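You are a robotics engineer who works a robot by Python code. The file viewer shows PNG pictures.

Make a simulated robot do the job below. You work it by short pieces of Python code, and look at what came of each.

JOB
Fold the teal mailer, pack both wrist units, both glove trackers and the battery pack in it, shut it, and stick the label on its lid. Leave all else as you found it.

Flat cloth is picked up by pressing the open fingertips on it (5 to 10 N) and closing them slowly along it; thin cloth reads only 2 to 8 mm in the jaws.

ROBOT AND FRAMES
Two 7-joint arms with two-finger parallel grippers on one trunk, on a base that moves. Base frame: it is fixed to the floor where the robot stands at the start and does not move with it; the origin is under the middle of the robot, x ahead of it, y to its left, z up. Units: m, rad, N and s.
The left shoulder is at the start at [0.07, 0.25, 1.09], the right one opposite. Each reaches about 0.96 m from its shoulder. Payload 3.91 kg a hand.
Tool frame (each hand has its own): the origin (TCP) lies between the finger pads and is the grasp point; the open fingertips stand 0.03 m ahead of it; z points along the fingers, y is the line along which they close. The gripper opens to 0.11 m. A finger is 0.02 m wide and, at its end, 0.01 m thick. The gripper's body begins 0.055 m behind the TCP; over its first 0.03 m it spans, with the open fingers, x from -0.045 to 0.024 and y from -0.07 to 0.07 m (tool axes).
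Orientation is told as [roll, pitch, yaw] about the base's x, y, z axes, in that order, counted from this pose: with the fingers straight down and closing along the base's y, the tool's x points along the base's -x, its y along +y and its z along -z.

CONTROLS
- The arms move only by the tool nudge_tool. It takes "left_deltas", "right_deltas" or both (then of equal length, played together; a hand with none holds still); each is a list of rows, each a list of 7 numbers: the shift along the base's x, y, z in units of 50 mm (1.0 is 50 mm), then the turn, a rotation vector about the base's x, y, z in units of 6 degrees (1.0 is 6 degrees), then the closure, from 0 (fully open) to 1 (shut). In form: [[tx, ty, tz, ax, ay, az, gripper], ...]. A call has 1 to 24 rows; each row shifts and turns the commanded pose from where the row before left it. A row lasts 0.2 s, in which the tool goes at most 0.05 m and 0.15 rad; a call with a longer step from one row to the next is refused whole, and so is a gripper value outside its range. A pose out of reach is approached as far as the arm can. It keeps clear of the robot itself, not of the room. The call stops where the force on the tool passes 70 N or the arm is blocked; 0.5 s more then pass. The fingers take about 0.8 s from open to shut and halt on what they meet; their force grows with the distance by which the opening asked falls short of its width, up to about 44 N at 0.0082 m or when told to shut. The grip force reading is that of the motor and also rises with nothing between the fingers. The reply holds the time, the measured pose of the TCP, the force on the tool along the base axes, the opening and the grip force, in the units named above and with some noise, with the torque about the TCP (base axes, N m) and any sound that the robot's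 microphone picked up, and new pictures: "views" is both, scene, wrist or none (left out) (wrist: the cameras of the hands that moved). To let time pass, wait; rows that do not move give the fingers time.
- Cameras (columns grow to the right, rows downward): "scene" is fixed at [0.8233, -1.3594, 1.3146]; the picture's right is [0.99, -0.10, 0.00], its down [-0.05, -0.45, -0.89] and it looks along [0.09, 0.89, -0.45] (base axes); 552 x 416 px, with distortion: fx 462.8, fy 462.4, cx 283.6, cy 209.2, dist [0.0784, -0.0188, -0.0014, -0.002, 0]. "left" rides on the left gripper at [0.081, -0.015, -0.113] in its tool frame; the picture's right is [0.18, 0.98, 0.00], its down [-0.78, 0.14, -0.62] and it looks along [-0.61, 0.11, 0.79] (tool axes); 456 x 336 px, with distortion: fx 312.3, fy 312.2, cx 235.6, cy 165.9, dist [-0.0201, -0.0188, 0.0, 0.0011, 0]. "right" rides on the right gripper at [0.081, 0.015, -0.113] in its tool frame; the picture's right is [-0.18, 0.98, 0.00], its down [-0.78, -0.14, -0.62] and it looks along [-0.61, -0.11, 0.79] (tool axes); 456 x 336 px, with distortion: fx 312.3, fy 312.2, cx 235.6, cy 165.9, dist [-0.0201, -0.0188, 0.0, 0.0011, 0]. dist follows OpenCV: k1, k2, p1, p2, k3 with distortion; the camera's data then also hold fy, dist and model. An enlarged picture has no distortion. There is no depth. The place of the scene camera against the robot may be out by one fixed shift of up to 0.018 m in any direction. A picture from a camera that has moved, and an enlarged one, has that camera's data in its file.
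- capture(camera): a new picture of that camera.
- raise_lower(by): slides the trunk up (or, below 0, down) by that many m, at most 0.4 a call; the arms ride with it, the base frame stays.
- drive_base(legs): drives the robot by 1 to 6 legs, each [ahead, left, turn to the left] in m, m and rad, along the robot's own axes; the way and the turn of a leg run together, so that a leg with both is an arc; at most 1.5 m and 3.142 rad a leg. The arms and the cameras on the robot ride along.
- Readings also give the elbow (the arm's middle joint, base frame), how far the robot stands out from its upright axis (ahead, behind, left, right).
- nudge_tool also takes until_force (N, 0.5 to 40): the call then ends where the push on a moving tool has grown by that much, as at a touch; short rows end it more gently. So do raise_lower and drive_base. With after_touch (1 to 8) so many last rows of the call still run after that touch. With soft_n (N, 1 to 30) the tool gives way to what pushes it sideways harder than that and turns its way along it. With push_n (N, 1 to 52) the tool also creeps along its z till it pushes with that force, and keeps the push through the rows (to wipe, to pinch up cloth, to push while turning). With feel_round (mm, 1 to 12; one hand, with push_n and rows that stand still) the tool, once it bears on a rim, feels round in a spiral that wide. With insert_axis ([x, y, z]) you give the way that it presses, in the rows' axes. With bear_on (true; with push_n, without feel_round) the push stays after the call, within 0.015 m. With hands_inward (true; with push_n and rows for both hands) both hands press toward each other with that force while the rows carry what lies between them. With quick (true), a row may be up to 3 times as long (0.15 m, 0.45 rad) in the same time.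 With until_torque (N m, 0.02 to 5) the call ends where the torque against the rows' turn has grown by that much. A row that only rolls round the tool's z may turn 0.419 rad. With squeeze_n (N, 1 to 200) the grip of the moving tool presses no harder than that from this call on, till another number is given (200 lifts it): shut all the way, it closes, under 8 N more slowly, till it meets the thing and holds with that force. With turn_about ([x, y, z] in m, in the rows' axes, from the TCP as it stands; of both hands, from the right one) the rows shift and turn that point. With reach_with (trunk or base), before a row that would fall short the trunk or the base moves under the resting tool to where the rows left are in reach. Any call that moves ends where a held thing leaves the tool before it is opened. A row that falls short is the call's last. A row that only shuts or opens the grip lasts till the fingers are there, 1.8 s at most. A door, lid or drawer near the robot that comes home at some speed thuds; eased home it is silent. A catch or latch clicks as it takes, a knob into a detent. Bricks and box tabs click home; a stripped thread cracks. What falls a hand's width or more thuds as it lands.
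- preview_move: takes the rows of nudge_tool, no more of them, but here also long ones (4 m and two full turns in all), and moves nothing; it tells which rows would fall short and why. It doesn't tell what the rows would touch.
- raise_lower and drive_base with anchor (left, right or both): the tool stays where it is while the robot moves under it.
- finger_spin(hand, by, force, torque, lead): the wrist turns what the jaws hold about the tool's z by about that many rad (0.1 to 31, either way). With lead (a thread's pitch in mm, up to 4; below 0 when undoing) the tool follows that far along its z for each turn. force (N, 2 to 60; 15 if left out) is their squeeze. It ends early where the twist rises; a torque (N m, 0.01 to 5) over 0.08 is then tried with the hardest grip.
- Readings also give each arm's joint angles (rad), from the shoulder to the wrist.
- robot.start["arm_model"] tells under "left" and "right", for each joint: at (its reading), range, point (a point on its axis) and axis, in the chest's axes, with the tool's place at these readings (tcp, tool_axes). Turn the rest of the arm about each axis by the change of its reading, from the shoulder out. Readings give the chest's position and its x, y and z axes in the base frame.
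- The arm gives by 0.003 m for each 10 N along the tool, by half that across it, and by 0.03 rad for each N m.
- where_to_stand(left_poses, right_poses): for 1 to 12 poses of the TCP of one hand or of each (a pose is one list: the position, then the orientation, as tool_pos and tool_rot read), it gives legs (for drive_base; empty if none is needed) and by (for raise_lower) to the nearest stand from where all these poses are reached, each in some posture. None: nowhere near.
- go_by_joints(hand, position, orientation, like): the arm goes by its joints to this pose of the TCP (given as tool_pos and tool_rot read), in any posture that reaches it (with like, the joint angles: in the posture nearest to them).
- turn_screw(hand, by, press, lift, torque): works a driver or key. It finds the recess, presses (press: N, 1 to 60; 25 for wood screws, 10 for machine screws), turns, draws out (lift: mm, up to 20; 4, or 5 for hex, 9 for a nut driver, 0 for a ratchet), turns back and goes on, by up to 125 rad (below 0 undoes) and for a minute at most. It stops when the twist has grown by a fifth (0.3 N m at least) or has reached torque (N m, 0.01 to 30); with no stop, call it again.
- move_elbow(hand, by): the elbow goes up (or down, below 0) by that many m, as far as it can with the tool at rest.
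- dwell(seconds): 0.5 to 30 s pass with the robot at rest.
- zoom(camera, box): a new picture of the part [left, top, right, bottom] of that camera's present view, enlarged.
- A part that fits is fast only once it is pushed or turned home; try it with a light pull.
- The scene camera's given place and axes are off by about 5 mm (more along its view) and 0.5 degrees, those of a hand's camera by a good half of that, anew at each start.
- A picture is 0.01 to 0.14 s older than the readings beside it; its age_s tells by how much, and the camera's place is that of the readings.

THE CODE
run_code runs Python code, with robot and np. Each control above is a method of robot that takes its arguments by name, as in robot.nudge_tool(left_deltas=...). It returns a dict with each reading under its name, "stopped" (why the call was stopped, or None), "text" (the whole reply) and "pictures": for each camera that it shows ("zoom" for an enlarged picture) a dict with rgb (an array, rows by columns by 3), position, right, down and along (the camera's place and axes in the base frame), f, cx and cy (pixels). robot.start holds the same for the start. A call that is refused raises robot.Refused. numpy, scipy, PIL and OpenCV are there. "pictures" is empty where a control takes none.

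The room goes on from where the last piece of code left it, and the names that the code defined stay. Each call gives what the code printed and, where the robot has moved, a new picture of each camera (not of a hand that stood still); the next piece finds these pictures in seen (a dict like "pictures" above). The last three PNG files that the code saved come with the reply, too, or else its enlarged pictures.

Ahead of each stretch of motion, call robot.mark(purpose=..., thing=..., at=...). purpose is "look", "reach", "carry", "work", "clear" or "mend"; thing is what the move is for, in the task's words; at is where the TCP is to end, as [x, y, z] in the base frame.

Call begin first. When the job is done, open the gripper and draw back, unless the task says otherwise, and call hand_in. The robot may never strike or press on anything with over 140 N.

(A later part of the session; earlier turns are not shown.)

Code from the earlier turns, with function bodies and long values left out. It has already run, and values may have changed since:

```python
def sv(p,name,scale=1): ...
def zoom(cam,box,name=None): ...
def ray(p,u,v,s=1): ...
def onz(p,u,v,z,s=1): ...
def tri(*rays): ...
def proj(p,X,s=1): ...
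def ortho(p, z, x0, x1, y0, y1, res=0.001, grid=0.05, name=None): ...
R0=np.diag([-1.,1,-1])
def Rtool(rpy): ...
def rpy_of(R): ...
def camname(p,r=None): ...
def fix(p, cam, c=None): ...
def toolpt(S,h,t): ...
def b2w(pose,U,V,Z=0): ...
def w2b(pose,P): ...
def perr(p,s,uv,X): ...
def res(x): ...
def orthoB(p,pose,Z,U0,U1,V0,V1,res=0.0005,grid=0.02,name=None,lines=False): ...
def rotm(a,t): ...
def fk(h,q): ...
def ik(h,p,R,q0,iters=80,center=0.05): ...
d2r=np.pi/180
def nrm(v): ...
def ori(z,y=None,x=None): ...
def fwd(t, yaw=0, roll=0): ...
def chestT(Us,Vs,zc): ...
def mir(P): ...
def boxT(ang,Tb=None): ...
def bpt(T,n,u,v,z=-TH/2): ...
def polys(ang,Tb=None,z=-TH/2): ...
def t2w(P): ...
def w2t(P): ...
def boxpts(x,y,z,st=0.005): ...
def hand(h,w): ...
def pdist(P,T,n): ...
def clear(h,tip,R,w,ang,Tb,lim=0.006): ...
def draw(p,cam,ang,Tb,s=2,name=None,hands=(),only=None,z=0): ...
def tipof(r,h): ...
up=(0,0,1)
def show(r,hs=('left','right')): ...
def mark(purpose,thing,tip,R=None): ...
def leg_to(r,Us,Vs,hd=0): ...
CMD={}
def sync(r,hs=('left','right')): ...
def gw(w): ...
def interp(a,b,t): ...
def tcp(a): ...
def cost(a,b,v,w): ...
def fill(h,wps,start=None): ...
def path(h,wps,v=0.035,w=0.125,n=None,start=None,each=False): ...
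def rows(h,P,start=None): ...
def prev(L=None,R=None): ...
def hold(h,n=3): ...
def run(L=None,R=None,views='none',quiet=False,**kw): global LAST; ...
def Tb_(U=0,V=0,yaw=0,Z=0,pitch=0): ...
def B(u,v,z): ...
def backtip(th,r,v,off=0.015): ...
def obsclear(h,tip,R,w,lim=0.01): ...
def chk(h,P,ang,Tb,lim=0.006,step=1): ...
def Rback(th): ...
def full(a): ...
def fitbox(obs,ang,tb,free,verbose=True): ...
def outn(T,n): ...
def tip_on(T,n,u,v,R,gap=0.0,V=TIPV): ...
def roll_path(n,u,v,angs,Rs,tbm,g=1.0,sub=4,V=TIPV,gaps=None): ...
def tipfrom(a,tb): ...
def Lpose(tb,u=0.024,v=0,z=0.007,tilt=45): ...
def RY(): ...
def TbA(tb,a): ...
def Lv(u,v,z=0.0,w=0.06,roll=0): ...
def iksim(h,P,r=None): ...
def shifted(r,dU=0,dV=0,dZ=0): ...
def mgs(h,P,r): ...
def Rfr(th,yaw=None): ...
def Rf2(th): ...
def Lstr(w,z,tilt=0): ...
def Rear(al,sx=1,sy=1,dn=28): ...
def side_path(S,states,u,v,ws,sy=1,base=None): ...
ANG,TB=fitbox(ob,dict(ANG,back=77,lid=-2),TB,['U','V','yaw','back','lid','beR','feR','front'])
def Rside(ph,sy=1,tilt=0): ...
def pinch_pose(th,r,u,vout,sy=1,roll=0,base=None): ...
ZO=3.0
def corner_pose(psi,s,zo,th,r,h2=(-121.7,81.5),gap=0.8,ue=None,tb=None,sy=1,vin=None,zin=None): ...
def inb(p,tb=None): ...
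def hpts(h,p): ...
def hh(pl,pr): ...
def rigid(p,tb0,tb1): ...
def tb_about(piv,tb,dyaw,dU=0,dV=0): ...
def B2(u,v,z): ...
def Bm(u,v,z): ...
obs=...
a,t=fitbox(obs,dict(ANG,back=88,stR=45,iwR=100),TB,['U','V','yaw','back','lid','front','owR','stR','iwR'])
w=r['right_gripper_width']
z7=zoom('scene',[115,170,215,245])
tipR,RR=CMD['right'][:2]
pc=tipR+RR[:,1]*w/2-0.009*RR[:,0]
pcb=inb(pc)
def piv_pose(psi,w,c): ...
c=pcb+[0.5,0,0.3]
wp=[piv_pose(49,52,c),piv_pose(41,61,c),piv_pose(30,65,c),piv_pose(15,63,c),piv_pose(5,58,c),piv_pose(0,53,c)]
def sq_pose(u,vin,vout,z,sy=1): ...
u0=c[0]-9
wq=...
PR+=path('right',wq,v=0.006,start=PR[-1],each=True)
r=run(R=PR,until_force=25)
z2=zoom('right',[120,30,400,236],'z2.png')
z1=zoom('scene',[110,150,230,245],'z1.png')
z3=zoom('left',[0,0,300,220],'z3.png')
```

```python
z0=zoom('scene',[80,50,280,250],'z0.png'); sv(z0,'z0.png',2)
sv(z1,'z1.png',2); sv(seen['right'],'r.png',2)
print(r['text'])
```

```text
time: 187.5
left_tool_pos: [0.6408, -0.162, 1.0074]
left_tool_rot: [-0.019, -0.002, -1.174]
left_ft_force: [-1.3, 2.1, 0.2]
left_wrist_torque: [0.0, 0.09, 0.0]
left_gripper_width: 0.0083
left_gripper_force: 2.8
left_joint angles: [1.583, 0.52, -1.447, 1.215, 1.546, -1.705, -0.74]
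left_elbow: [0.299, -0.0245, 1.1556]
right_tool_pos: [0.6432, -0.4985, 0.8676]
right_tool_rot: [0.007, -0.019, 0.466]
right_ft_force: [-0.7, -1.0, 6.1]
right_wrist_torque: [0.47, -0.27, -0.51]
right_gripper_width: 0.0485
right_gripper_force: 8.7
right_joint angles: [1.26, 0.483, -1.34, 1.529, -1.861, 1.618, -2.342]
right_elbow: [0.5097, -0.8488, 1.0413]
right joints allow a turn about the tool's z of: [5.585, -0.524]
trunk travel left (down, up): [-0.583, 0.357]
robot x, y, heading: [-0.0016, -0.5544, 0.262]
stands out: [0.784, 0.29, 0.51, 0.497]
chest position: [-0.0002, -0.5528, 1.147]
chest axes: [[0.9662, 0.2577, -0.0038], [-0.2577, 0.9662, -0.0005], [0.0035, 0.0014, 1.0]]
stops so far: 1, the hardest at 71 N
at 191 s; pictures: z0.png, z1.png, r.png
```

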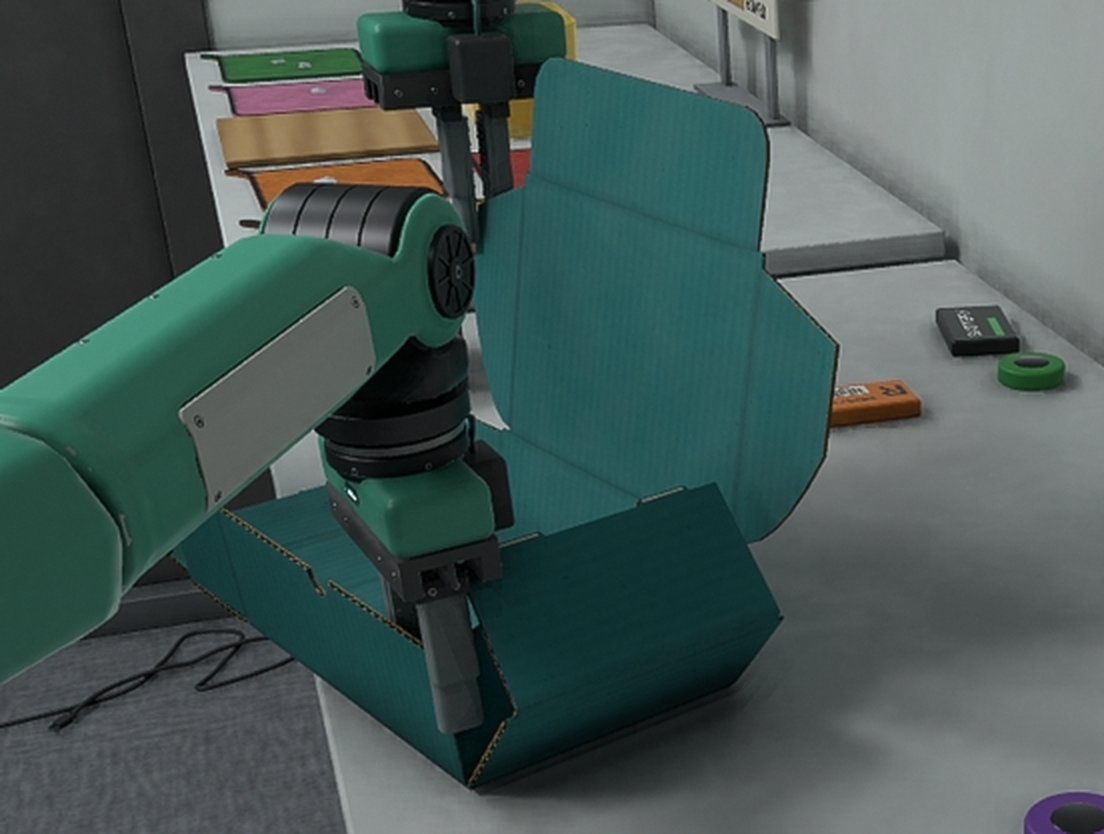

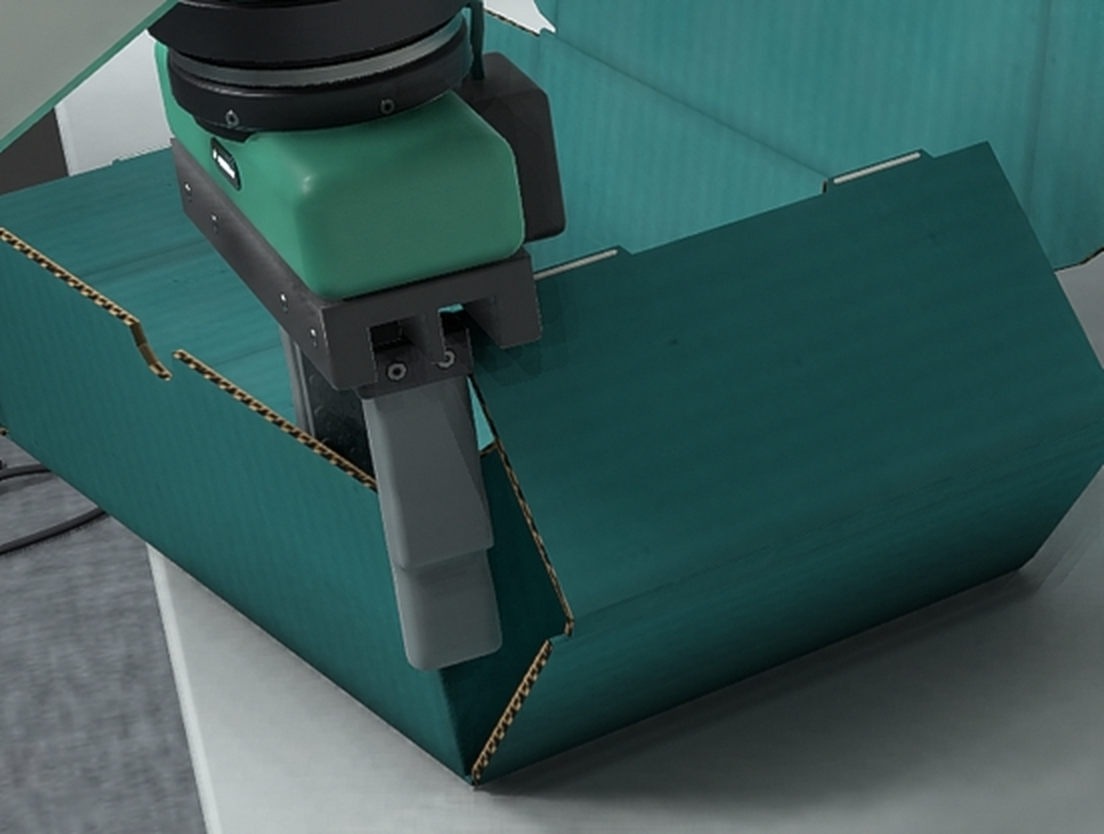

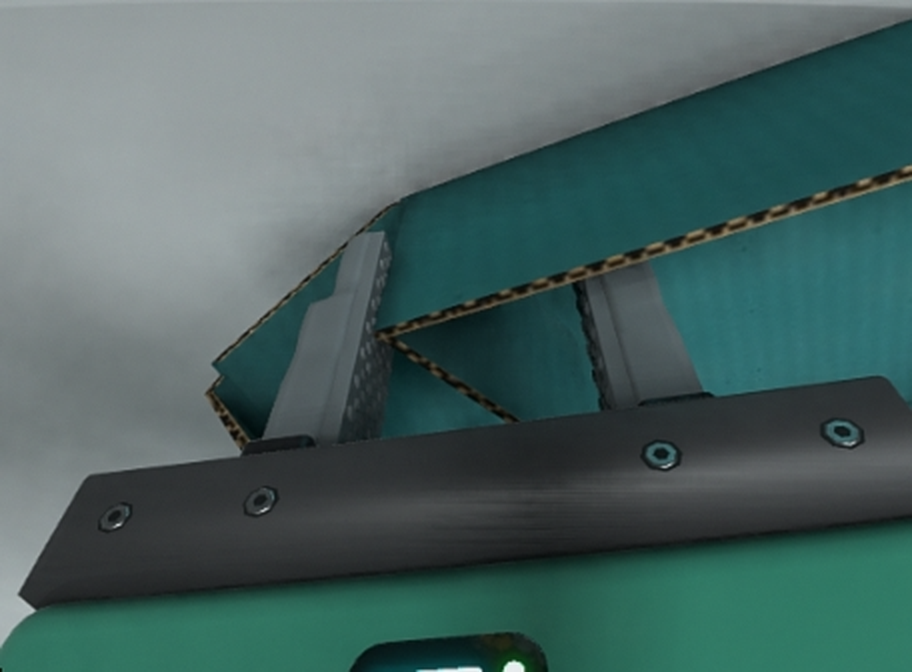

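```python
pr=robot.capture(camera='right')['pictures']['right']; z3b=zoom('left',[0,0,300,220]); sv(z3b,'z3.png',2)
obs=[('scene',z1,2,(474,786),'owR',-80.6,-123,-0.0025),('scene',z1,2,(1020,570),'owR',80.6,-123,-0.0025),('scene',z1,2,(551,642),'owR',-80.6,-199,-0.0025),
('scene',z1,2,(572,630),'iwR',-76.5,-206,-0.0025),('scene',z1,2,(989,142),'iwR',73.5,-278.5,-0.00125),('scene',z1,2,(168,377),'front',-144,0,-0.00125),('scene',z1,2,(178,352),'front',-154.5,-11,-0.00125),
('scene',z0,2,(837,345),'lfR',279.5,-178.4,-0.00125),('scene',z0,2,(825,458),'lfR',222,-178.4,-0.00125),('scene',z0,2,(763,254),'tuck',310,-107.5,-0.00125),('scene',z0,2,(783,617),'owR',80.6,-199,-0.0025),
('left',z3,1,(141,146),'base',-42,116),('left',z3,1,(253,139),'base',42,116),('left',z3,1,(27,197),'front',-154.5,120,-0.00125),
('right',pr,2,(383,333),'front',-154.5,-120,-0.00125),('right',pr,2,(213,363),'owR',-80.6,-199,-0.0025),('right',pr,2,(398,203),'owR',-80.6,-123,-0.00125)]
a,t=fitbox(obs,dict(ANG,back=80,owR=45,stR=30,iwR=45,feR=130),[-0.06,-0.03,25,0],['U','V','yaw','back','lid','front','owR','stR','iwR'])
tipR,RR=tipof(r,'right');w=r['right_gripper_width']
draw(z0,'scene',a,Tb_(*t),2,'d1.png',z=-0.00125)
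draw(pr,'right',a,Tb_(*t),2,'d2.png',z=-0.00125)
for sx in(-1,1): print('outer pad tip corner',inb(tipR-RR[:,1]*w/2+sx*0.009*RR[:,0],t),'inner',inb(tipR+RR[:,1]*w/2+sx*0.009*RR[:,0],t))
print(inb(tipof(r,'left')[0],t))
print(clear('right',tipR-[0,0,0.003],RR,w,a,Tb_(*t),0.008))
```

```text
{'U': -0.0715, 'V': -0.0192, 'yaw': 21.3, 'back': 81.0, 'lid': -4.6, 'front': 86.0, 'owR': 50.7, 'stR': -8.8, 'iwR': 85.0} res mm [-1.   0.3  0.4 -1.2 -0.3  0.3  0.8 -2.   0.5  0.7 -0.2 -0.5  0.2 -0.1  2.1 -0.1 -0.5  0.1 -0.8 -0.4 -0.6 -0.3  0.7 -0.6  0.4 -0.8 -0.6 -1.  -2.7
  1.7 -1.8  0.8 -0.4 -1.7]
outer pad tip corner [ -71.5 -121.5   36.5] inner [-62.5 -73.9  36.8]
outer pad tip corner [ -89.2 -118.2   36.1] inner [-80.2 -70.5  36.5]
[125.2 172.9 176.3]
['tip+/front:-1', 'fin+/front:1', 'tip-/front:-1', 'tip-/feR:-1', 'fin-/front:0', 'fin-/feR:0', 'fin-/iwR:-1', 'body/iwR:-1']
at 193 s; pictures: z3.png, d1.png, d2.png
```

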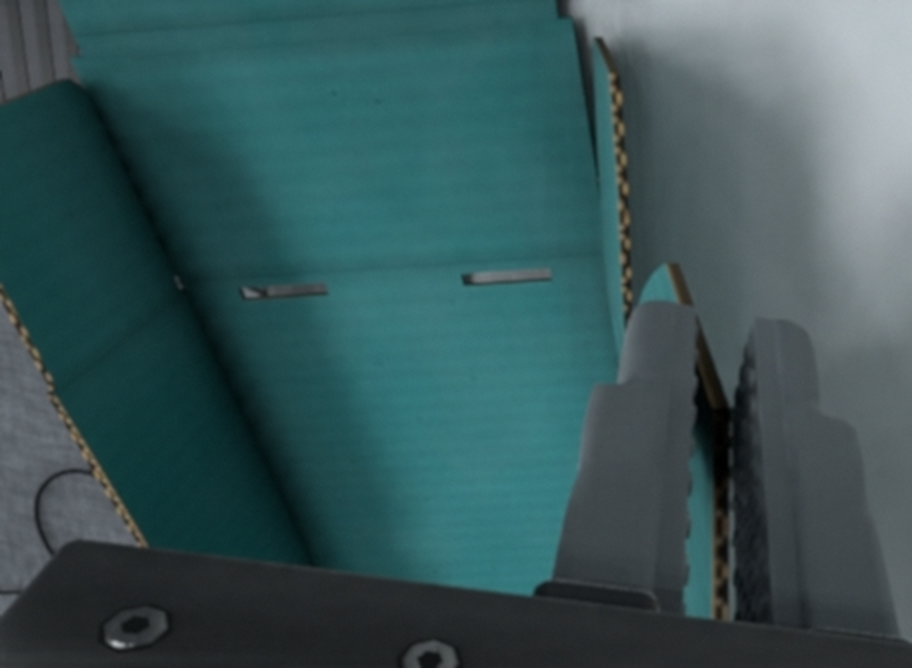

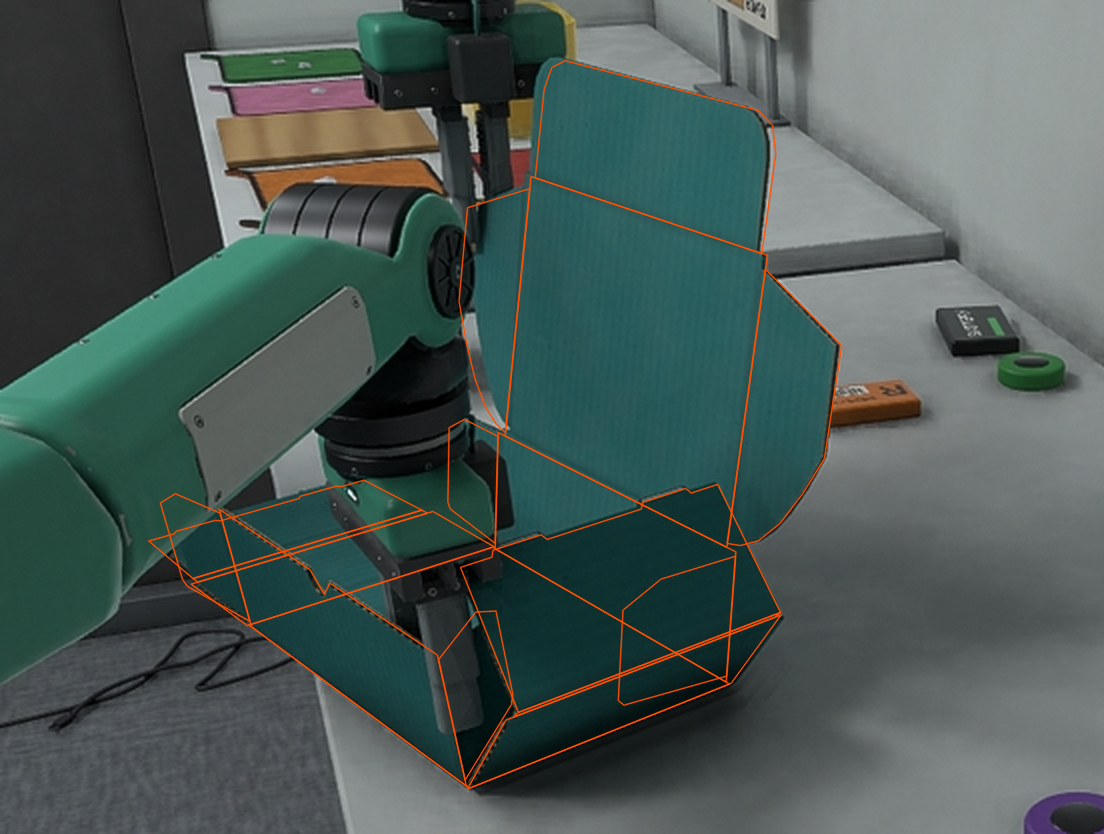

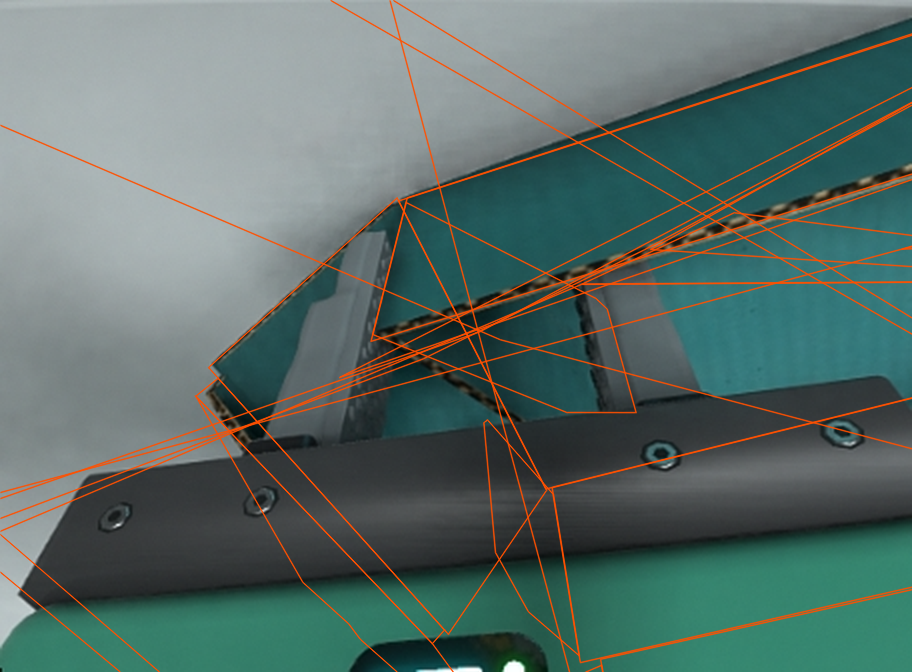

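```python
TB[:]=[t[0]+0.001,t[1]-0.0005,t[2]-0.3,0]
ANG.update(back=79,lid=0,front=80,owR=50,stR=25,iwR=52,feR=92,beR=86,feL=-5,beL=-7)
r=robot.dwell(seconds=0.5) if False else r
def Rear2(al,sx=1,y0=32,dn=28,sy=-1):
    yaw=np.interp(al,[0,90,155,172],[y0,0,-14,-20])*d2r
    d=np.array([-np.sin(yaw)*sx*np.cos(dn*d2r),np.cos(yaw)*sy*np.cos(dn*d2r),-np.sin(dn*d2r)])
    x=np.cross(up,d); x=-x if x[0]>0 else x
    return RY()@ori(d,x=x)
def ear_plan(n,sx,y0,dn=28,u=109,v=185,end=171,base=None):
    als=[-7,5,18,32,46,60,75,90,105,120,135,148,160,end]
    wall='back' if sx>0 else 'front'; base=base or ANG
    angs=[dict(base,**{n:al,wall:np.interp(al,[-7,15,60,100,140],[base[wall],86,84,base[wall],base[wall]-3])}) for al in als]
    Rs=[Rear2(al,sx,y0,dn) for al in als]
    P,uv=roll_path(n,sx*u,v,angs,Rs,Tb_(*TB))
    return P,angs,uv
sync(r)
for y0,dn in[(32,28),(20,28),(20,38)]:
    P,angs,uv=ear_plan('beL',1,y0,dn)
    A0=path('left',[(Bm(130,225,185),None,None),(P[0][0]+RY()@[0.03,0.03,0.04],P[0][1],1.0)],v=0.05,w=0.15)
    m=mgs('left',A0+P,r);print(y0,dn,'back',np.round(m[0],2),m[1],m[2],uv)
    P2,angs2,uv2=ear_plan('feL',-1,y0,dn,base=dict(ANG,beL=88))
    A1=path('left',[(Bm(0,170,90),None,None),(P2[0][0]+RY()@[-0.03,0.03,0.04],P2[0][1],1.0)],v=0.05,w=0.15,start=P[-1])
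    m=mgs('left',A0+P+A1+P2,r);print('   front',np.round(m[0][len(A0+P):],2),m[1],m[2],uv2)
    for p,an in list(zip(P,angs))+list(zip(P2,angs2)):
        o=[x for x in clear('left',p[0],p[1],0,an,Tb_(*TB),0.008)+obsclear('left',p[0],p[1],0) if not (x.startswith('tip') and ('beL' in x and an.get('feL')==-5 or 'feL' in x and an.get('feL')!=-5))]
        if o: print('     ',an['beL'],an['feL'],o)
```

```text
32 28 back [0.3  0.3  0.3  0.3  0.3  0.3  0.31 0.32 0.33 0.35 0.38 0.42 0.51 0.58 0.7  0.74 0.79 0.86 0.94 0.88 0.86 0.86 0.86 0.87 0.88 0.88] [ 0.8   0.69 -1.03  1.64  1.12 -0.51  1.44] 0.51 [112.1737 167.3051]
   front [0.73 0.59 0.47 0.32 0.19 0.08 0.24 0.28 0.34 0.41 0.48 0.56 0.63 0.7  0.74 0.77 0.79 0.81 0.83 0.86] [ 0.8   0.7  -1.04  1.66  1.89 -0.87  0.5 ] 0.4 [-111.9221  167.262 ]
      -7 -5 ['fin-/beL:5', 'wrist/disp:4']
      5 -5 ['fin-/beL:8', 'wrist/disp:9']
      171 -5 ['tip+/back:5', 'tip-/back:6']
      88 -7 ['fin-/feL:6']
      88 5 ['fin-/feL:8']
      88 171 ['tip+/front:6', 'tip-/front:6']
20 28 back [0.3  0.31 0.32 0.33 0.35 0.37 0.39 0.42 0.45 0.49 0.55 0.6  0.63 0.68 0.7  0.74 0.78 0.84 0.9  0.91 0.88 0.86 0.86 0.86 0.87 0.88 0.88] [ 0.79  0.69 -1.02  1.64  1.12 -0.52  1.43] 0.52 [112.1737 167.3051]
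   front [0.73 0.6  0.47 0.36 0.25 0.15 0.3  0.34 0.4  0.47 0.53 0.59 0.65 0.7  0.74 0.77 0.79 0.81 0.83 0.86] [ 0.78  0.69 -1.02  1.66  1.87 -0.88  0.51] 0.39 [-111.9221  167.262 ]
      -7 -5 ['fin-/beL:5', 'wrist/disp:2']
      5 -5 ['fin-/beL:6', 'wrist/disp:6']
      171 -5 ['tip+/back:5', 'tip-/back:6']
      88 -7 ['fin-/feL:5']
      88 5 ['fin-/feL:7']
      88 171 ['tip+/front:6', 'tip-/front:6']
20 38 back [0.3  0.31 0.33 0.34 0.36 0.39 0.41 0.45 0.49 0.53 0.58 0.64 0.71 0.78 0.81 0.84 0.89 0.95 0.93 0.88 0.86 0.84 0.84 0.85 0.87 0.88 0.88] [ 0.95  0.7  -1.16  1.63  1.11 -0.67  1.56] 0.67 [112.1737 167.3051]
   front [0.73 0.6  0.48 0.35 0.23 0.13 0.28 0.32 0.38 0.44 0.51 0.57 0.62 0.67 0.71 0.74 0.76 0.78 0.79 0.82] [ 0.9   0.7  -1.12  1.7   1.72 -0.93  0.71] 0.61 [-111.9221  167.262 ]
      -7 -5 ['fin-/beL:2']
      5 -5 ['fin-/beL:3']
      18 -5 ['fin-/beL:6']
      32 -5 ['fin-/beL:8']
      171 -5 ['tip+/back:7', 'tip-/back:6']
      88 -7 ['fin-/feL:2']
      88 5 ['fin-/feL:4']
      88 18 ['fin-/feL:6']
      88 32 ['fin-/feL:8']
      88 171 ['tip+/front:7', 'tip-/front:6']
at 193 s; pictures: none, as the robot has not moved
```

```python
sync(r)
r0=inb(CMD['right'][0]); l0=inb(CMD['left'][0]); print(r0,l0)
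RH=RY()@ori((0,0,-1),x=(0,1,0))
Rs_=CMD['right'][1]
def sl(Ra,Rb,s): return interp((np.zeros(3),Ra,0),(np.zeros(3),Rb,0),s)[1]
CMD['right']=(CMD['right'][0],CMD['right'][1],gw(0.0485))
wr=[(Bm(r0[0]-3,r0[1]+1,r0[2]+2),Rs_,gw(0.060)),(Bm(r0[0]-5,r0[1]+2,r0[2]+14),Rs_,gw(0.062))]
PR=path('right',wr,v=0.008,each=True)
wr2=[(Bm(r0[0]-6,r0[1]+3,88),Rs_,gw(0.062)),(Bm(-70,-72,104),sl(Rs_,RH,0.12),gw(0.064)),(Bm(-35,-58,104),sl(Rs_,RH,0.55),gw(0.07)),(Bm(-6,-62,88),sl(Rs_,RH,0.92),gw(0.076)),(Bm(0,-65,55),RH,gw(0.076)),(Bm(0,-65,12),RH,gw(0.076))]
PR+=path('right',wr2,v=0.03,w=0.125,start=PR[-1])
PR+=path('right',[(Bm(0,-65,3),RH,None),(Bm(0,-65,-5),RH,None)],v=0.009,start=PR[-1],each=True)
chk('right',PR,ANG,Tb_(*TB),0.008); print(len(PR),mgs('right',PR,r))
PB,angB,uv=ear_plan('beL',1,30,37)
Ls_=CMD['left'][1]
wl=[(Bm(l0[0]-2,l0[1]+6,l0[2]+1),Ls_,gw(0.04))]
PL=path('left',wl,v=0.004,each=True)
pre=PB[0][0]+RY()@[0.014,0.002,0.002]
wl2=[(Bm(l0[0]+2,212,l0[2]-2),sl(Ls_,PB[0][1],0.1),gw(0.04)),(Bm(140,222,140),sl(Ls_,PB[0][1],0.45),gw(0.02)),(Bm(138,205,80),sl(Ls_,PB[0][1],0.85),1.0),(pre,PB[0][1],1.0)]
PL+=path('left',wl2,v=0.03,w=0.11,start=PL[-1])
print('L');chk('left',PL,ANG,Tb_(*TB),0.01); print(len(PL),mgs('left',PL,r)); print(inb(pre),inb(PB[0][0]))
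n=max(len(PL),len(PR));print(min(hh(PL[min(i,len(PL)-1)],PR[min(i,len(PR)-1)]) for i in range(n)), min(hh(p,PR[-1]) for p in PB))
```

```text
[-76.1 -95.6  36.5] [123.6 174.4 176.3]
row 0 [-110. -136.   38.] ['tip+/front:2', 'fin+/front:5', 'tip-/front:2', 'tip-/feR:2', 'fin-/front:2', 'fin-/feR:2', 'fin-/iwR:-0', 'body/iwR:1']
row 1 [-111. -136.   44.] ['tip+/front:2', 'fin+/front:5', 'tip-/front:2', 'tip-/feR:2', 'fin-/front:2', 'fin-/feR:2', 'fin-/iwR:0', 'body/iwR:7']
row 2 [-113. -136.   50.] ['tip+/front:2', 'fin+/front:5', 'tip-/front:2', 'tip-/feR:2', 'fin-/front:2', 'fin-/feR:3', 'fin-/iwR:1']
row 3 [-114. -136.   79.] ['tip+/front:8', 'tip-/front:5', 'tip-/feR:7', 'fin-/iwR:5']
row 4 [-112. -125.   95.] ['tip-/iwR:6', 'fin-/iwR:4']
row 18 [-47. -80.   3.] ['tip+/base:3', 'tip+/table:6', 'tip-/base:3', 'tip-/table:6']
row 19 [-47. -80.  -5.] ['tip+/base:-1', 'tip+/table:0', 'tip-/base:-1', 'tip-/table:0']
20 (array([0.42, 0.44, 0.45, 0.44, 0.44, 0.44, 0.46, 0.47, 0.48, 0.49, 0.5 , 0.51, 0.52, 0.53, 0.53, 0.56, 0.6 , 0.63, 0.64, 0.64]), array([ 1.45,  0.24, -1.72,  1.13, -1.6 ,  1.36, -1.05]), np.float64(1.36))
L
row 0 [-20. 190. 177.] ['tip-/lfL:2', 'fin-/lfL:6']
17 (array([0.31, 0.32, 0.32, 0.32, 0.32, 0.32, 0.33, 0.33, 0.33, 0.34, 0.36, 0.38, 0.4 , 0.43, 0.47, 0.53, 0.59]), array([ 1.12,  0.61, -1.16,  0.9 ,  2.13, -1.42, -0.04]), np.float64(1.42))
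[118.6 186.6  20.8] [104.6 184.6  18.8]
0.1938668020239151 0.061253372040066464
at 193 s; pictures: none, as the robot has not moved
```

```python
mark('mend','teal mailer, hold its base',PR[-1][0],PR[-1][1])
r=run(L=PL,R=PR+[PR[-1]]*2,squeeze_n=200)
z1=zoom('scene',[80,100,260,260],'z1.png'); sv(z1,'z1.png',2); sv(seen['right'],'r.png',2) if False else None
```

```text
>> ['stops so far: 1, the hardest at 71 N']
t 198.1 stopped: None
left tip(T,mm) [-25.6 196.7  22.1] z [-0.13 -0.79 -0.61] x [-0.99  0.16  0.  ] F [-0.2  0.1 -0.6] M [-0.01  0.01  0.01] w 0.0 gf 32.6 q [ 1.13  0.62 -1.18  0.93  2.14 -1.4  -0.02]
right tip(T,mm) [-47.5 -81.7   2.5] z [-0.01  0.01 -1.  ] x [-0.37  0.93  0.01] F [-3.4 -2.7 18.6] M [-0.13 -0.24 -0.05] w 0.076 gf 0.2 q [ 1.22  0.24 -1.27  1.16 -1.96  1.61 -1.11]
left meanF [-0.1  -0.    0.05]
right meanF [-1.94 -3.08 18.42]
at 198 s; pictures: scene, right, left, z1.png
```

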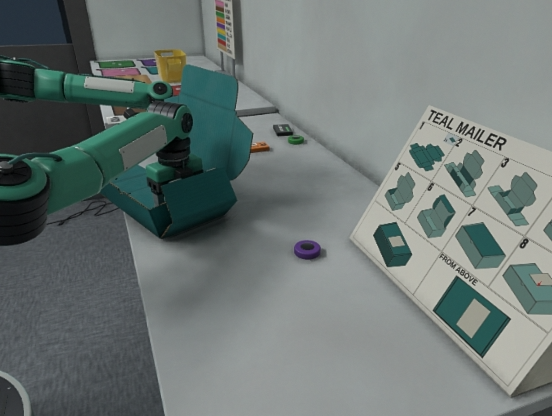

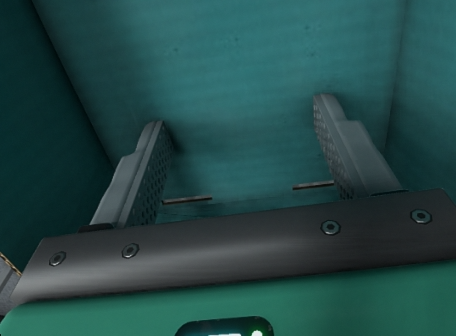

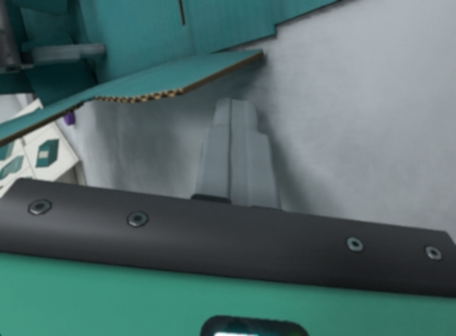

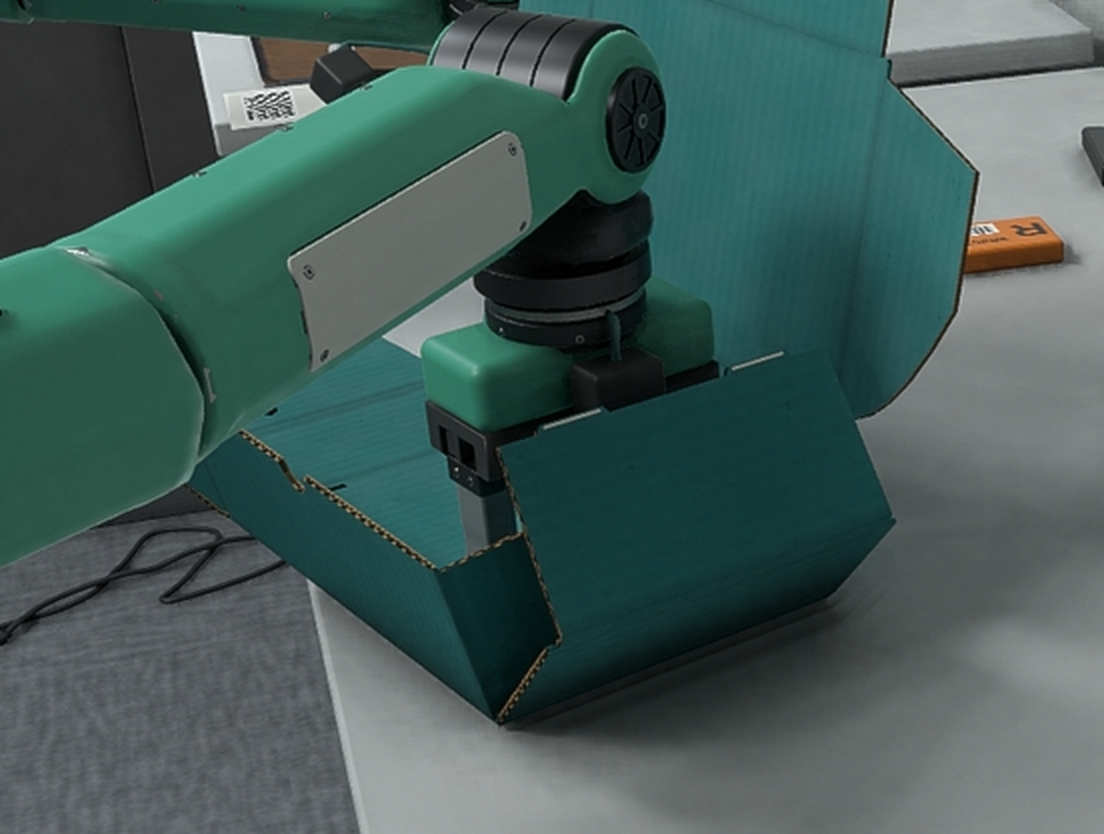

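```python
pl=seen['left'];pr=seen['right']
obs=[('scene',z1,2,(502,724),'owR',-80.6,-123,-0.0025),('scene',z1,2,(833,597),'owR',80.6,-123,-0.0025),('scene',z1,2,(547,648),'owR',-80.6,-199,-0.0025),
('scene',z1,2,(440,569),'front',-154.5,-120,-0.00125),('scene',z1,2,(300,488),'front',-144,0,-0.00125),('scene',z1,2,(499,449),'iwR',-73.5,-278.5,-0.00125),('scene',z1,2,(825,349),'iwR',73.5,-278.5,-0.00125),
('scene',z1,2,(977,174),'lfR',279.5,-178.4,-0.00125),('scene',z1,2,(957,311),'lfR',222,-178.4,-0.00125),
('right',pr,1,(187,200),'base',-42,-116),('right',pr,1,(313,185),'base',42,-116),
('left',pl,1,(182,92),'beL',136.4,195,-0.00125),('left',pl,1,(262,54),'beL',86.5,195,-0.00125),('left',pl,1,(276,36),'owL',80.6,199)]
a,t=fitbox(obs,dict(ANG),TB,['U','V','yaw','back','lid','front','owR','iwR','beL'])
draw(pl,'left',a,Tb_(*t),2,'d2.png',z=-0.00125,only=['beL','back','owL','base','lfL'])
draw(z1,'scene',a,Tb_(*t),2,'d1.png',z=-0.00125)
```

```text
{'U': -0.0694, 'V': -0.0189, 'yaw': 20.5, 'back': 75.7, 'lid': 1.4, 'front': 78.3, 'owR': 46.6, 'iwR': 48.6, 'beL': -4.9} res mm [-1.1  1.2 -1.   0.   1.8  2.4 -1.1 -0.1  1.9  0.5 -0.1 -0.4 -0.6 -1.4  0.1 -0.1 -0.2  1.4 -0.2  0.4  4.7  0.3  0.3 -0.2  1.4 -0.2 -0.3  0.5]
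at 198 s; pictures: d2.png, d1.png
```

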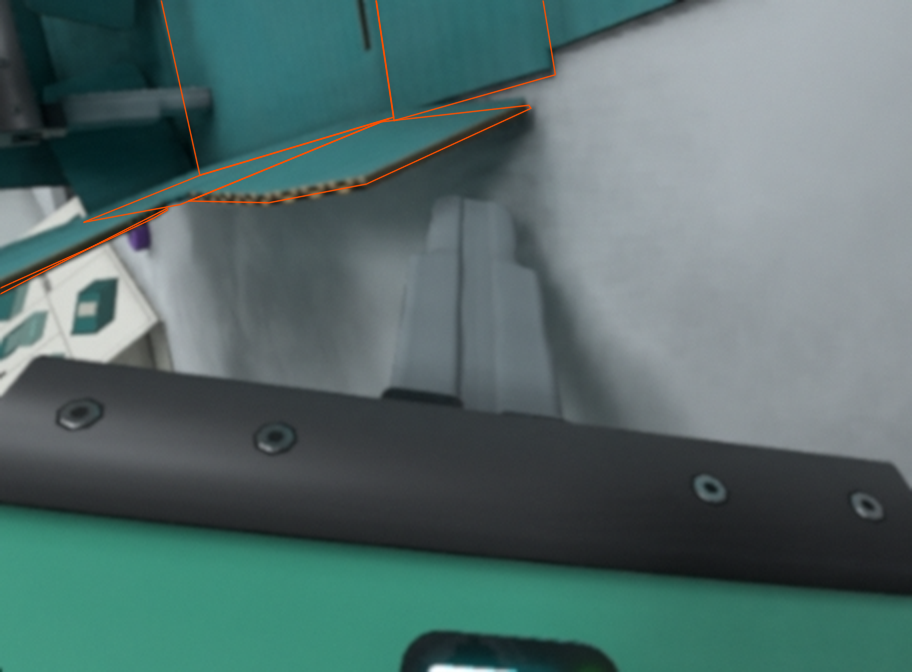

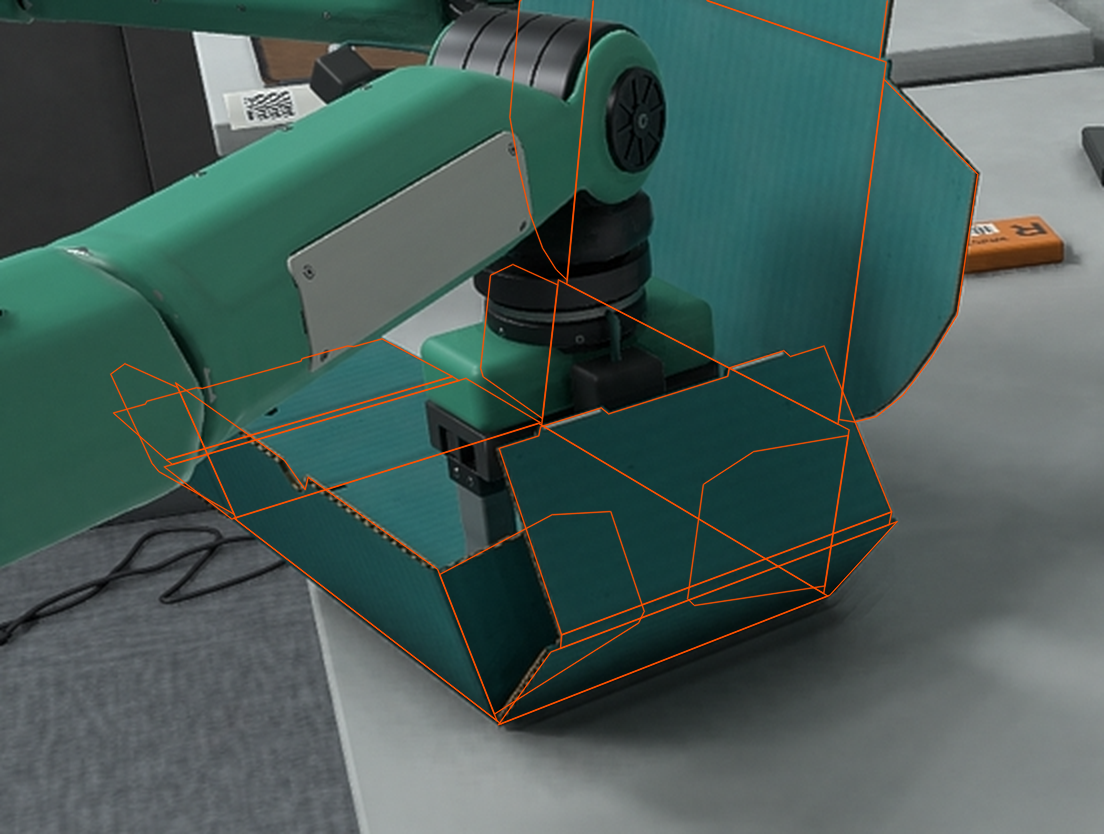

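```python
TB[:]=[t[0],t[1],t[2],0]; ANG.update(back=76.5,lid=0.5,front=78.3,owR=46.6,stR=25,iwR=48.6,beL=-5,feL=-5)
sync(r,['left'])
PB,angB,uv=ear_plan('beL',1,30,37,u=110)
PF,angF,uv=ear_plan('feL',-1,22,35,u=110,base=dict(ANG,beL=88))
def outw(p,an,n,d): return (p[0]+d*outn(boxT(an,Tb_(*TB)),n),p[1],p[2])
P1=path('left',PB,v=0.016,w=0.1)
back=[PB[-1],outw(PB[-3],angB[-3],'beL',0.002),outw(PB[-5],angB[-5],'beL',0.003),outw(PB[-7],angB[-7],'beL',0.006)]
preF=outw(PF[0],angF[0],'feL',0.014)
Ra,Rb=back[-1][1],preF[1]
tr=[(Bm(-10,178,55),sl(Ra,Rb,0.25),1),(Bm(-65,218,52),sl(Ra,Rb,0.6),1),(Bm(-108,220,40),sl(Ra,Rb,0.9),1),(Bm(-122,203,28),Rb,1),preF]
P2=[PB[-1]]+path('left',back[1:]+tr,v=0.028,w=0.125,start=PB[-1])
chk('left',P2[6:],dict(ANG,beL=88),Tb_(*TB),0.008)
print(len(P1),len(P2),mgs('left',P1+P2+PF,r)[0].round(2),inb(preF[0]))
Rp=(CMD['right'][0]+[0,0,-0.002],CMD['right'][1],CMD['right'][2])
mark('work','back left ear of the mailer',P1[-1][0],P1[-1][1])
r=run(L=P1,R=[Rp])
z1=zoom('scene',[80,100,260,260]); pl1=robot.capture(camera='left')['pictures']['left']; sv(pl1,'l.png',2)
```

```text
13 13 [0.62 0.67 0.76 0.83 0.88 0.95 0.94 0.89 0.87 0.86 0.87 0.89 0.89 0.89 0.88 0.85 0.87 0.78 0.68 0.59 0.5  0.41 0.32 0.24 0.22 0.25 0.28 0.32 0.38
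 0.45 0.51 0.58 0.64 0.69 0.72 0.75 0.77 0.79 0.81 0.83] [-118.5  184.1   16.6]
  >> ['stops so far: 1, the hardest at 71 N']
t 201.2 stopped: None
left tip(T,mm) [-31.6  75.9  27.5] z [ 0.52 -0.61 -0.6 ] x [-0.76 -0.65 -0.  ] F [-0.8 -0.2  1. ] M [-0.01 -0.01 -0.01] w 0.0 gf 32.6 q [ 1.11  0.74 -1.4   1.64  1.14 -0.53  1.67]
right tip(T,mm) [-47.5 -81.6   2.4] z [-0.01  0.01 -1.  ] x [-0.37  0.93  0.01] F [-2.4 -2.5 22. ] M [-0.13 -0.2   0.  ] w 0.076 gf 0.0 q [ 1.22  0.24 -1.27  1.15 -1.96  1.61 -1.12]
at 201 s; pictures: scene, left, l.png
```

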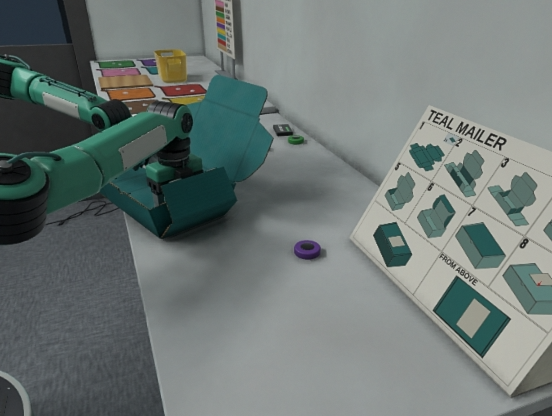

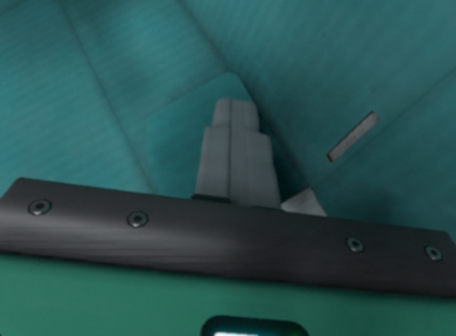

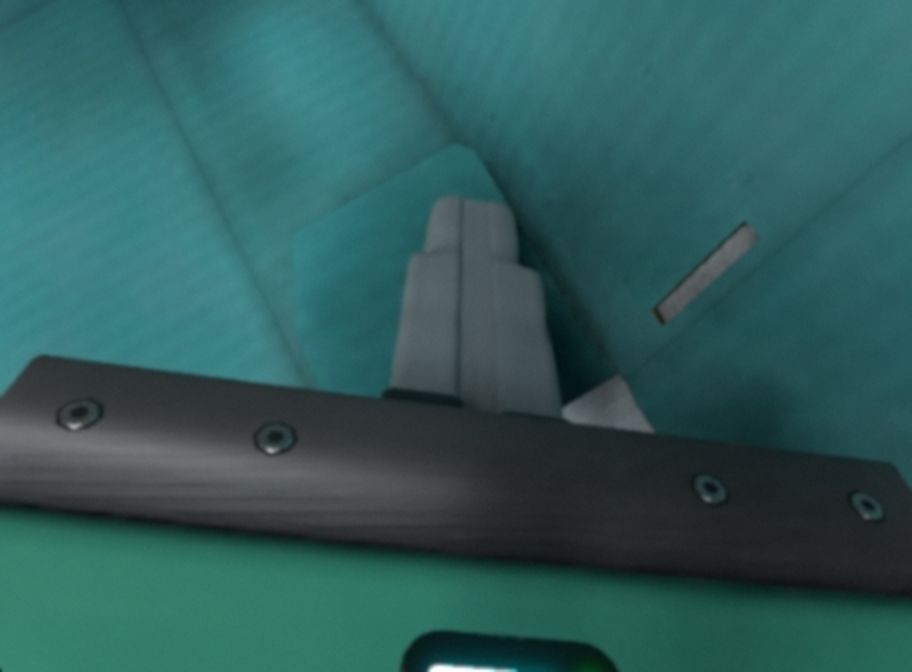

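```python
z0=zoom('scene',[160,60,300,220]); sv(z0,'z0.png',2)
obs=[('left',pl1,2,(297,237),'beL',136.4,195,-0.0025),('left',pl1,2,(458,145),'beL',86.5,195,-0.0025),('left',pl1,2,(706,274),'base',42,116),('left',pl1,2,(620,376),'base',79.5,121),
('scene',seen['scene'],1,(273,138),'lfR',279.5,-178.4,-0.00125)]
a,t=fitbox(obs,dict(ANG,back=60,beL=155),TB,['U','V','back','beL'])
draw(pl1,'left',a,Tb_(*t),2,'d2.png',z=-0.00125,only=['beL','back','owL','base','lid'])
draw(z0,'scene',a,Tb_(*t),2,'d1.png',z=-0.00125)
```

```text
{'U': -0.07, 'V': -0.0195, 'back': 59.2, 'beL': 166.4} res mm [-0.  -0.6  0.2  0.4 -0.6  0.3  0.7 -0.1  0.   0.2]
at 201 s; pictures: z0.png, d2.png, d1.png
```

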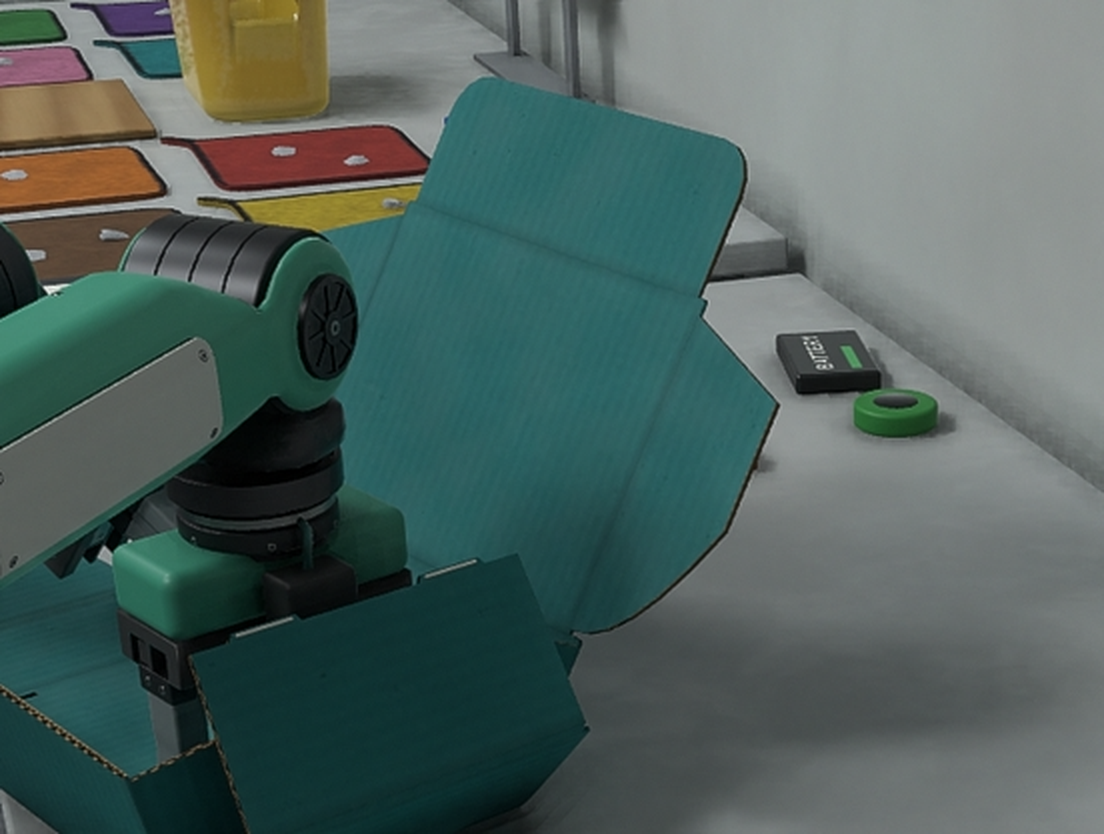

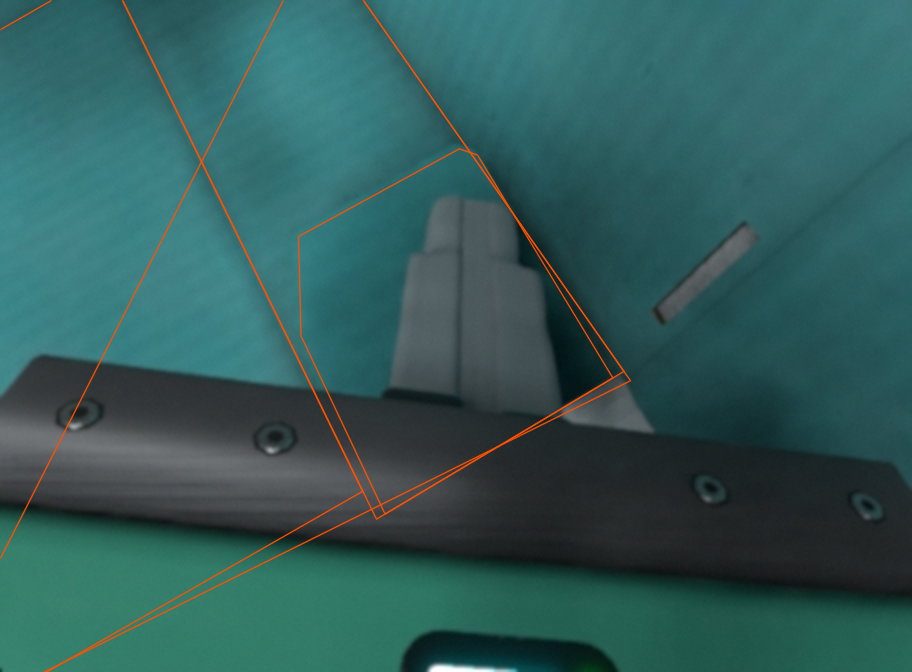

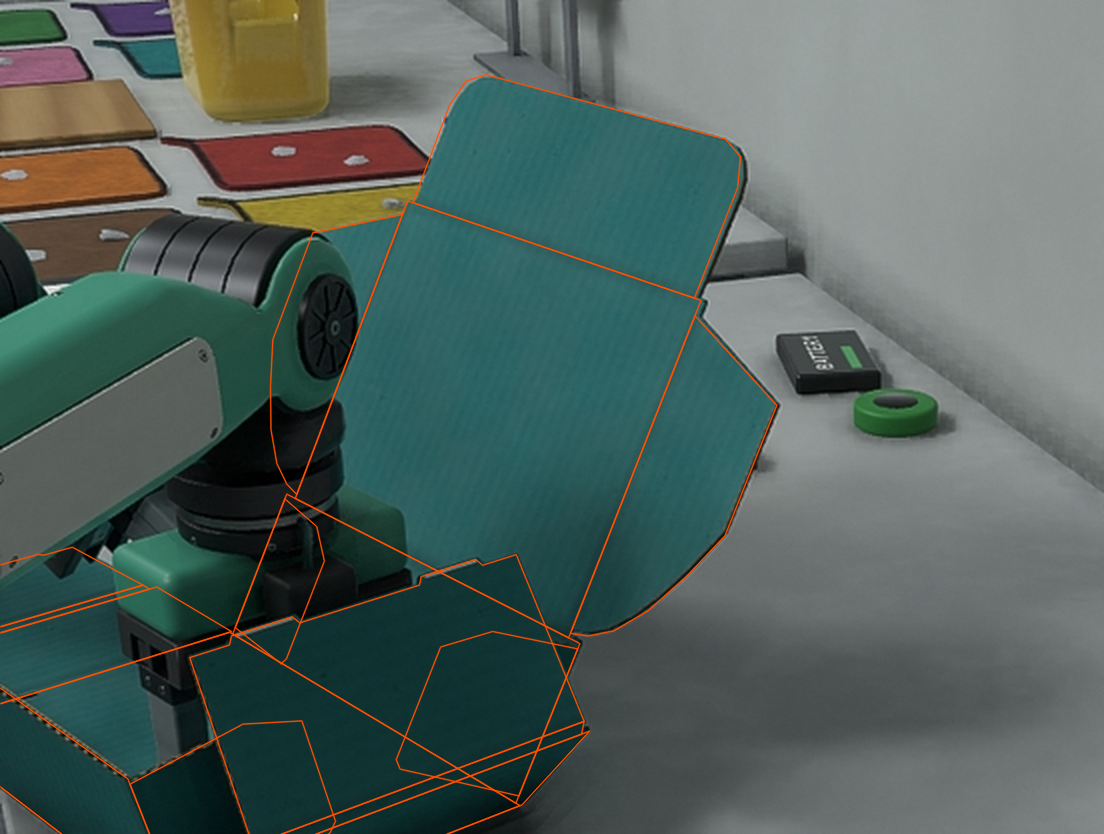

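```python
def ear_back(n,sx,y0,dn,v=168,u=112,base=None):
    wall='back' if sx>0 else 'front'; base=base or ANG
    als=[160,140,118,98]; ws=[74,82,84,82]
    angs=[dict(base,**{n:al,wall:w_}) for al,w_ in zip(als,ws)]
    Rs=[Rear2(al,sx,y0,dn) for al in als]
    P,uv=roll_path(n,sx*u,v,angs,Rs,Tb_(*TB)); return P,angs
Bk,ab=ear_back('beL',1,30,37)
print([inb(p[0]) for p in Bk],inb(PB[-1][0]))
Ra=Bk[-1][1]
tr=[(Bm(18,150,40),sl(Ra,Rb,0.1),1),(Bm(-12,185,52),sl(Ra,Rb,0.3),1),(Bm(-65,220,52),sl(Ra,Rb,0.6),1),(Bm(-108,220,40),sl(Ra,Rb,0.9),1),(Bm(-122,203,28),Rb,1),preF]
P2=path('left',Bk,v=0.02,w=0.125); P2+=path('left',tr,v=0.03,w=0.125,start=P2[-1])
chk('left',P2[5:],dict(ANG,beL=86,back=72),Tb_(*TB),0.008); print(len(P2),mgs('left',P2,r)[0].min())
mark('reach','front left ear of the mailer',P2[-1][0],P2[-1][1])
r=run(L=P2)
pl=seen['left'] if False else robot.capture(camera='left')['pictures']['left']
draw(pl,'left',dict(ANG,beL=86,back=72),Tb_(*TB),2,'d2.png',z=-0.00125,only=['beL','back','owL','base','front','feL'])
```

```text
[array([61.4, 78.1, 27.7]), array([42.7, 87.7, 28.2]), array([ 30.6, 103. ,  28.4]), array([ 27.6, 119.7,  30.4])] [70.6 75.4 26.9]
13 0.22
  >> ['stops so far: 1, the hardest at 71 N']
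t 204.3 stopped: None
left tip(T,mm) [-245.9  109.9   16. ] z [ 0.56 -0.6  -0.58] x [-0.74 -0.68 -0.  ] F [0.3 0.1 0.2] M [-0.03 -0.04 -0.02] w 0.0 gf 32.1 q [ 0.71  1.07 -1.26  2.27  0.45 -0.61  2.22]
right tip(T,mm) [-47.4 -81.6   2.4] z [-0.    0.01 -1.  ] x [-0.37  0.93  0.01] F [-2.1 -3.2 22.2] M [-0.16 -0.2   0.01] w 0.076 gf 0.1 q [ 1.22  0.24 -1.27  1.15 -1.96  1.61 -1.12]
at 204 s; pictures: scene, left, d2.png
```

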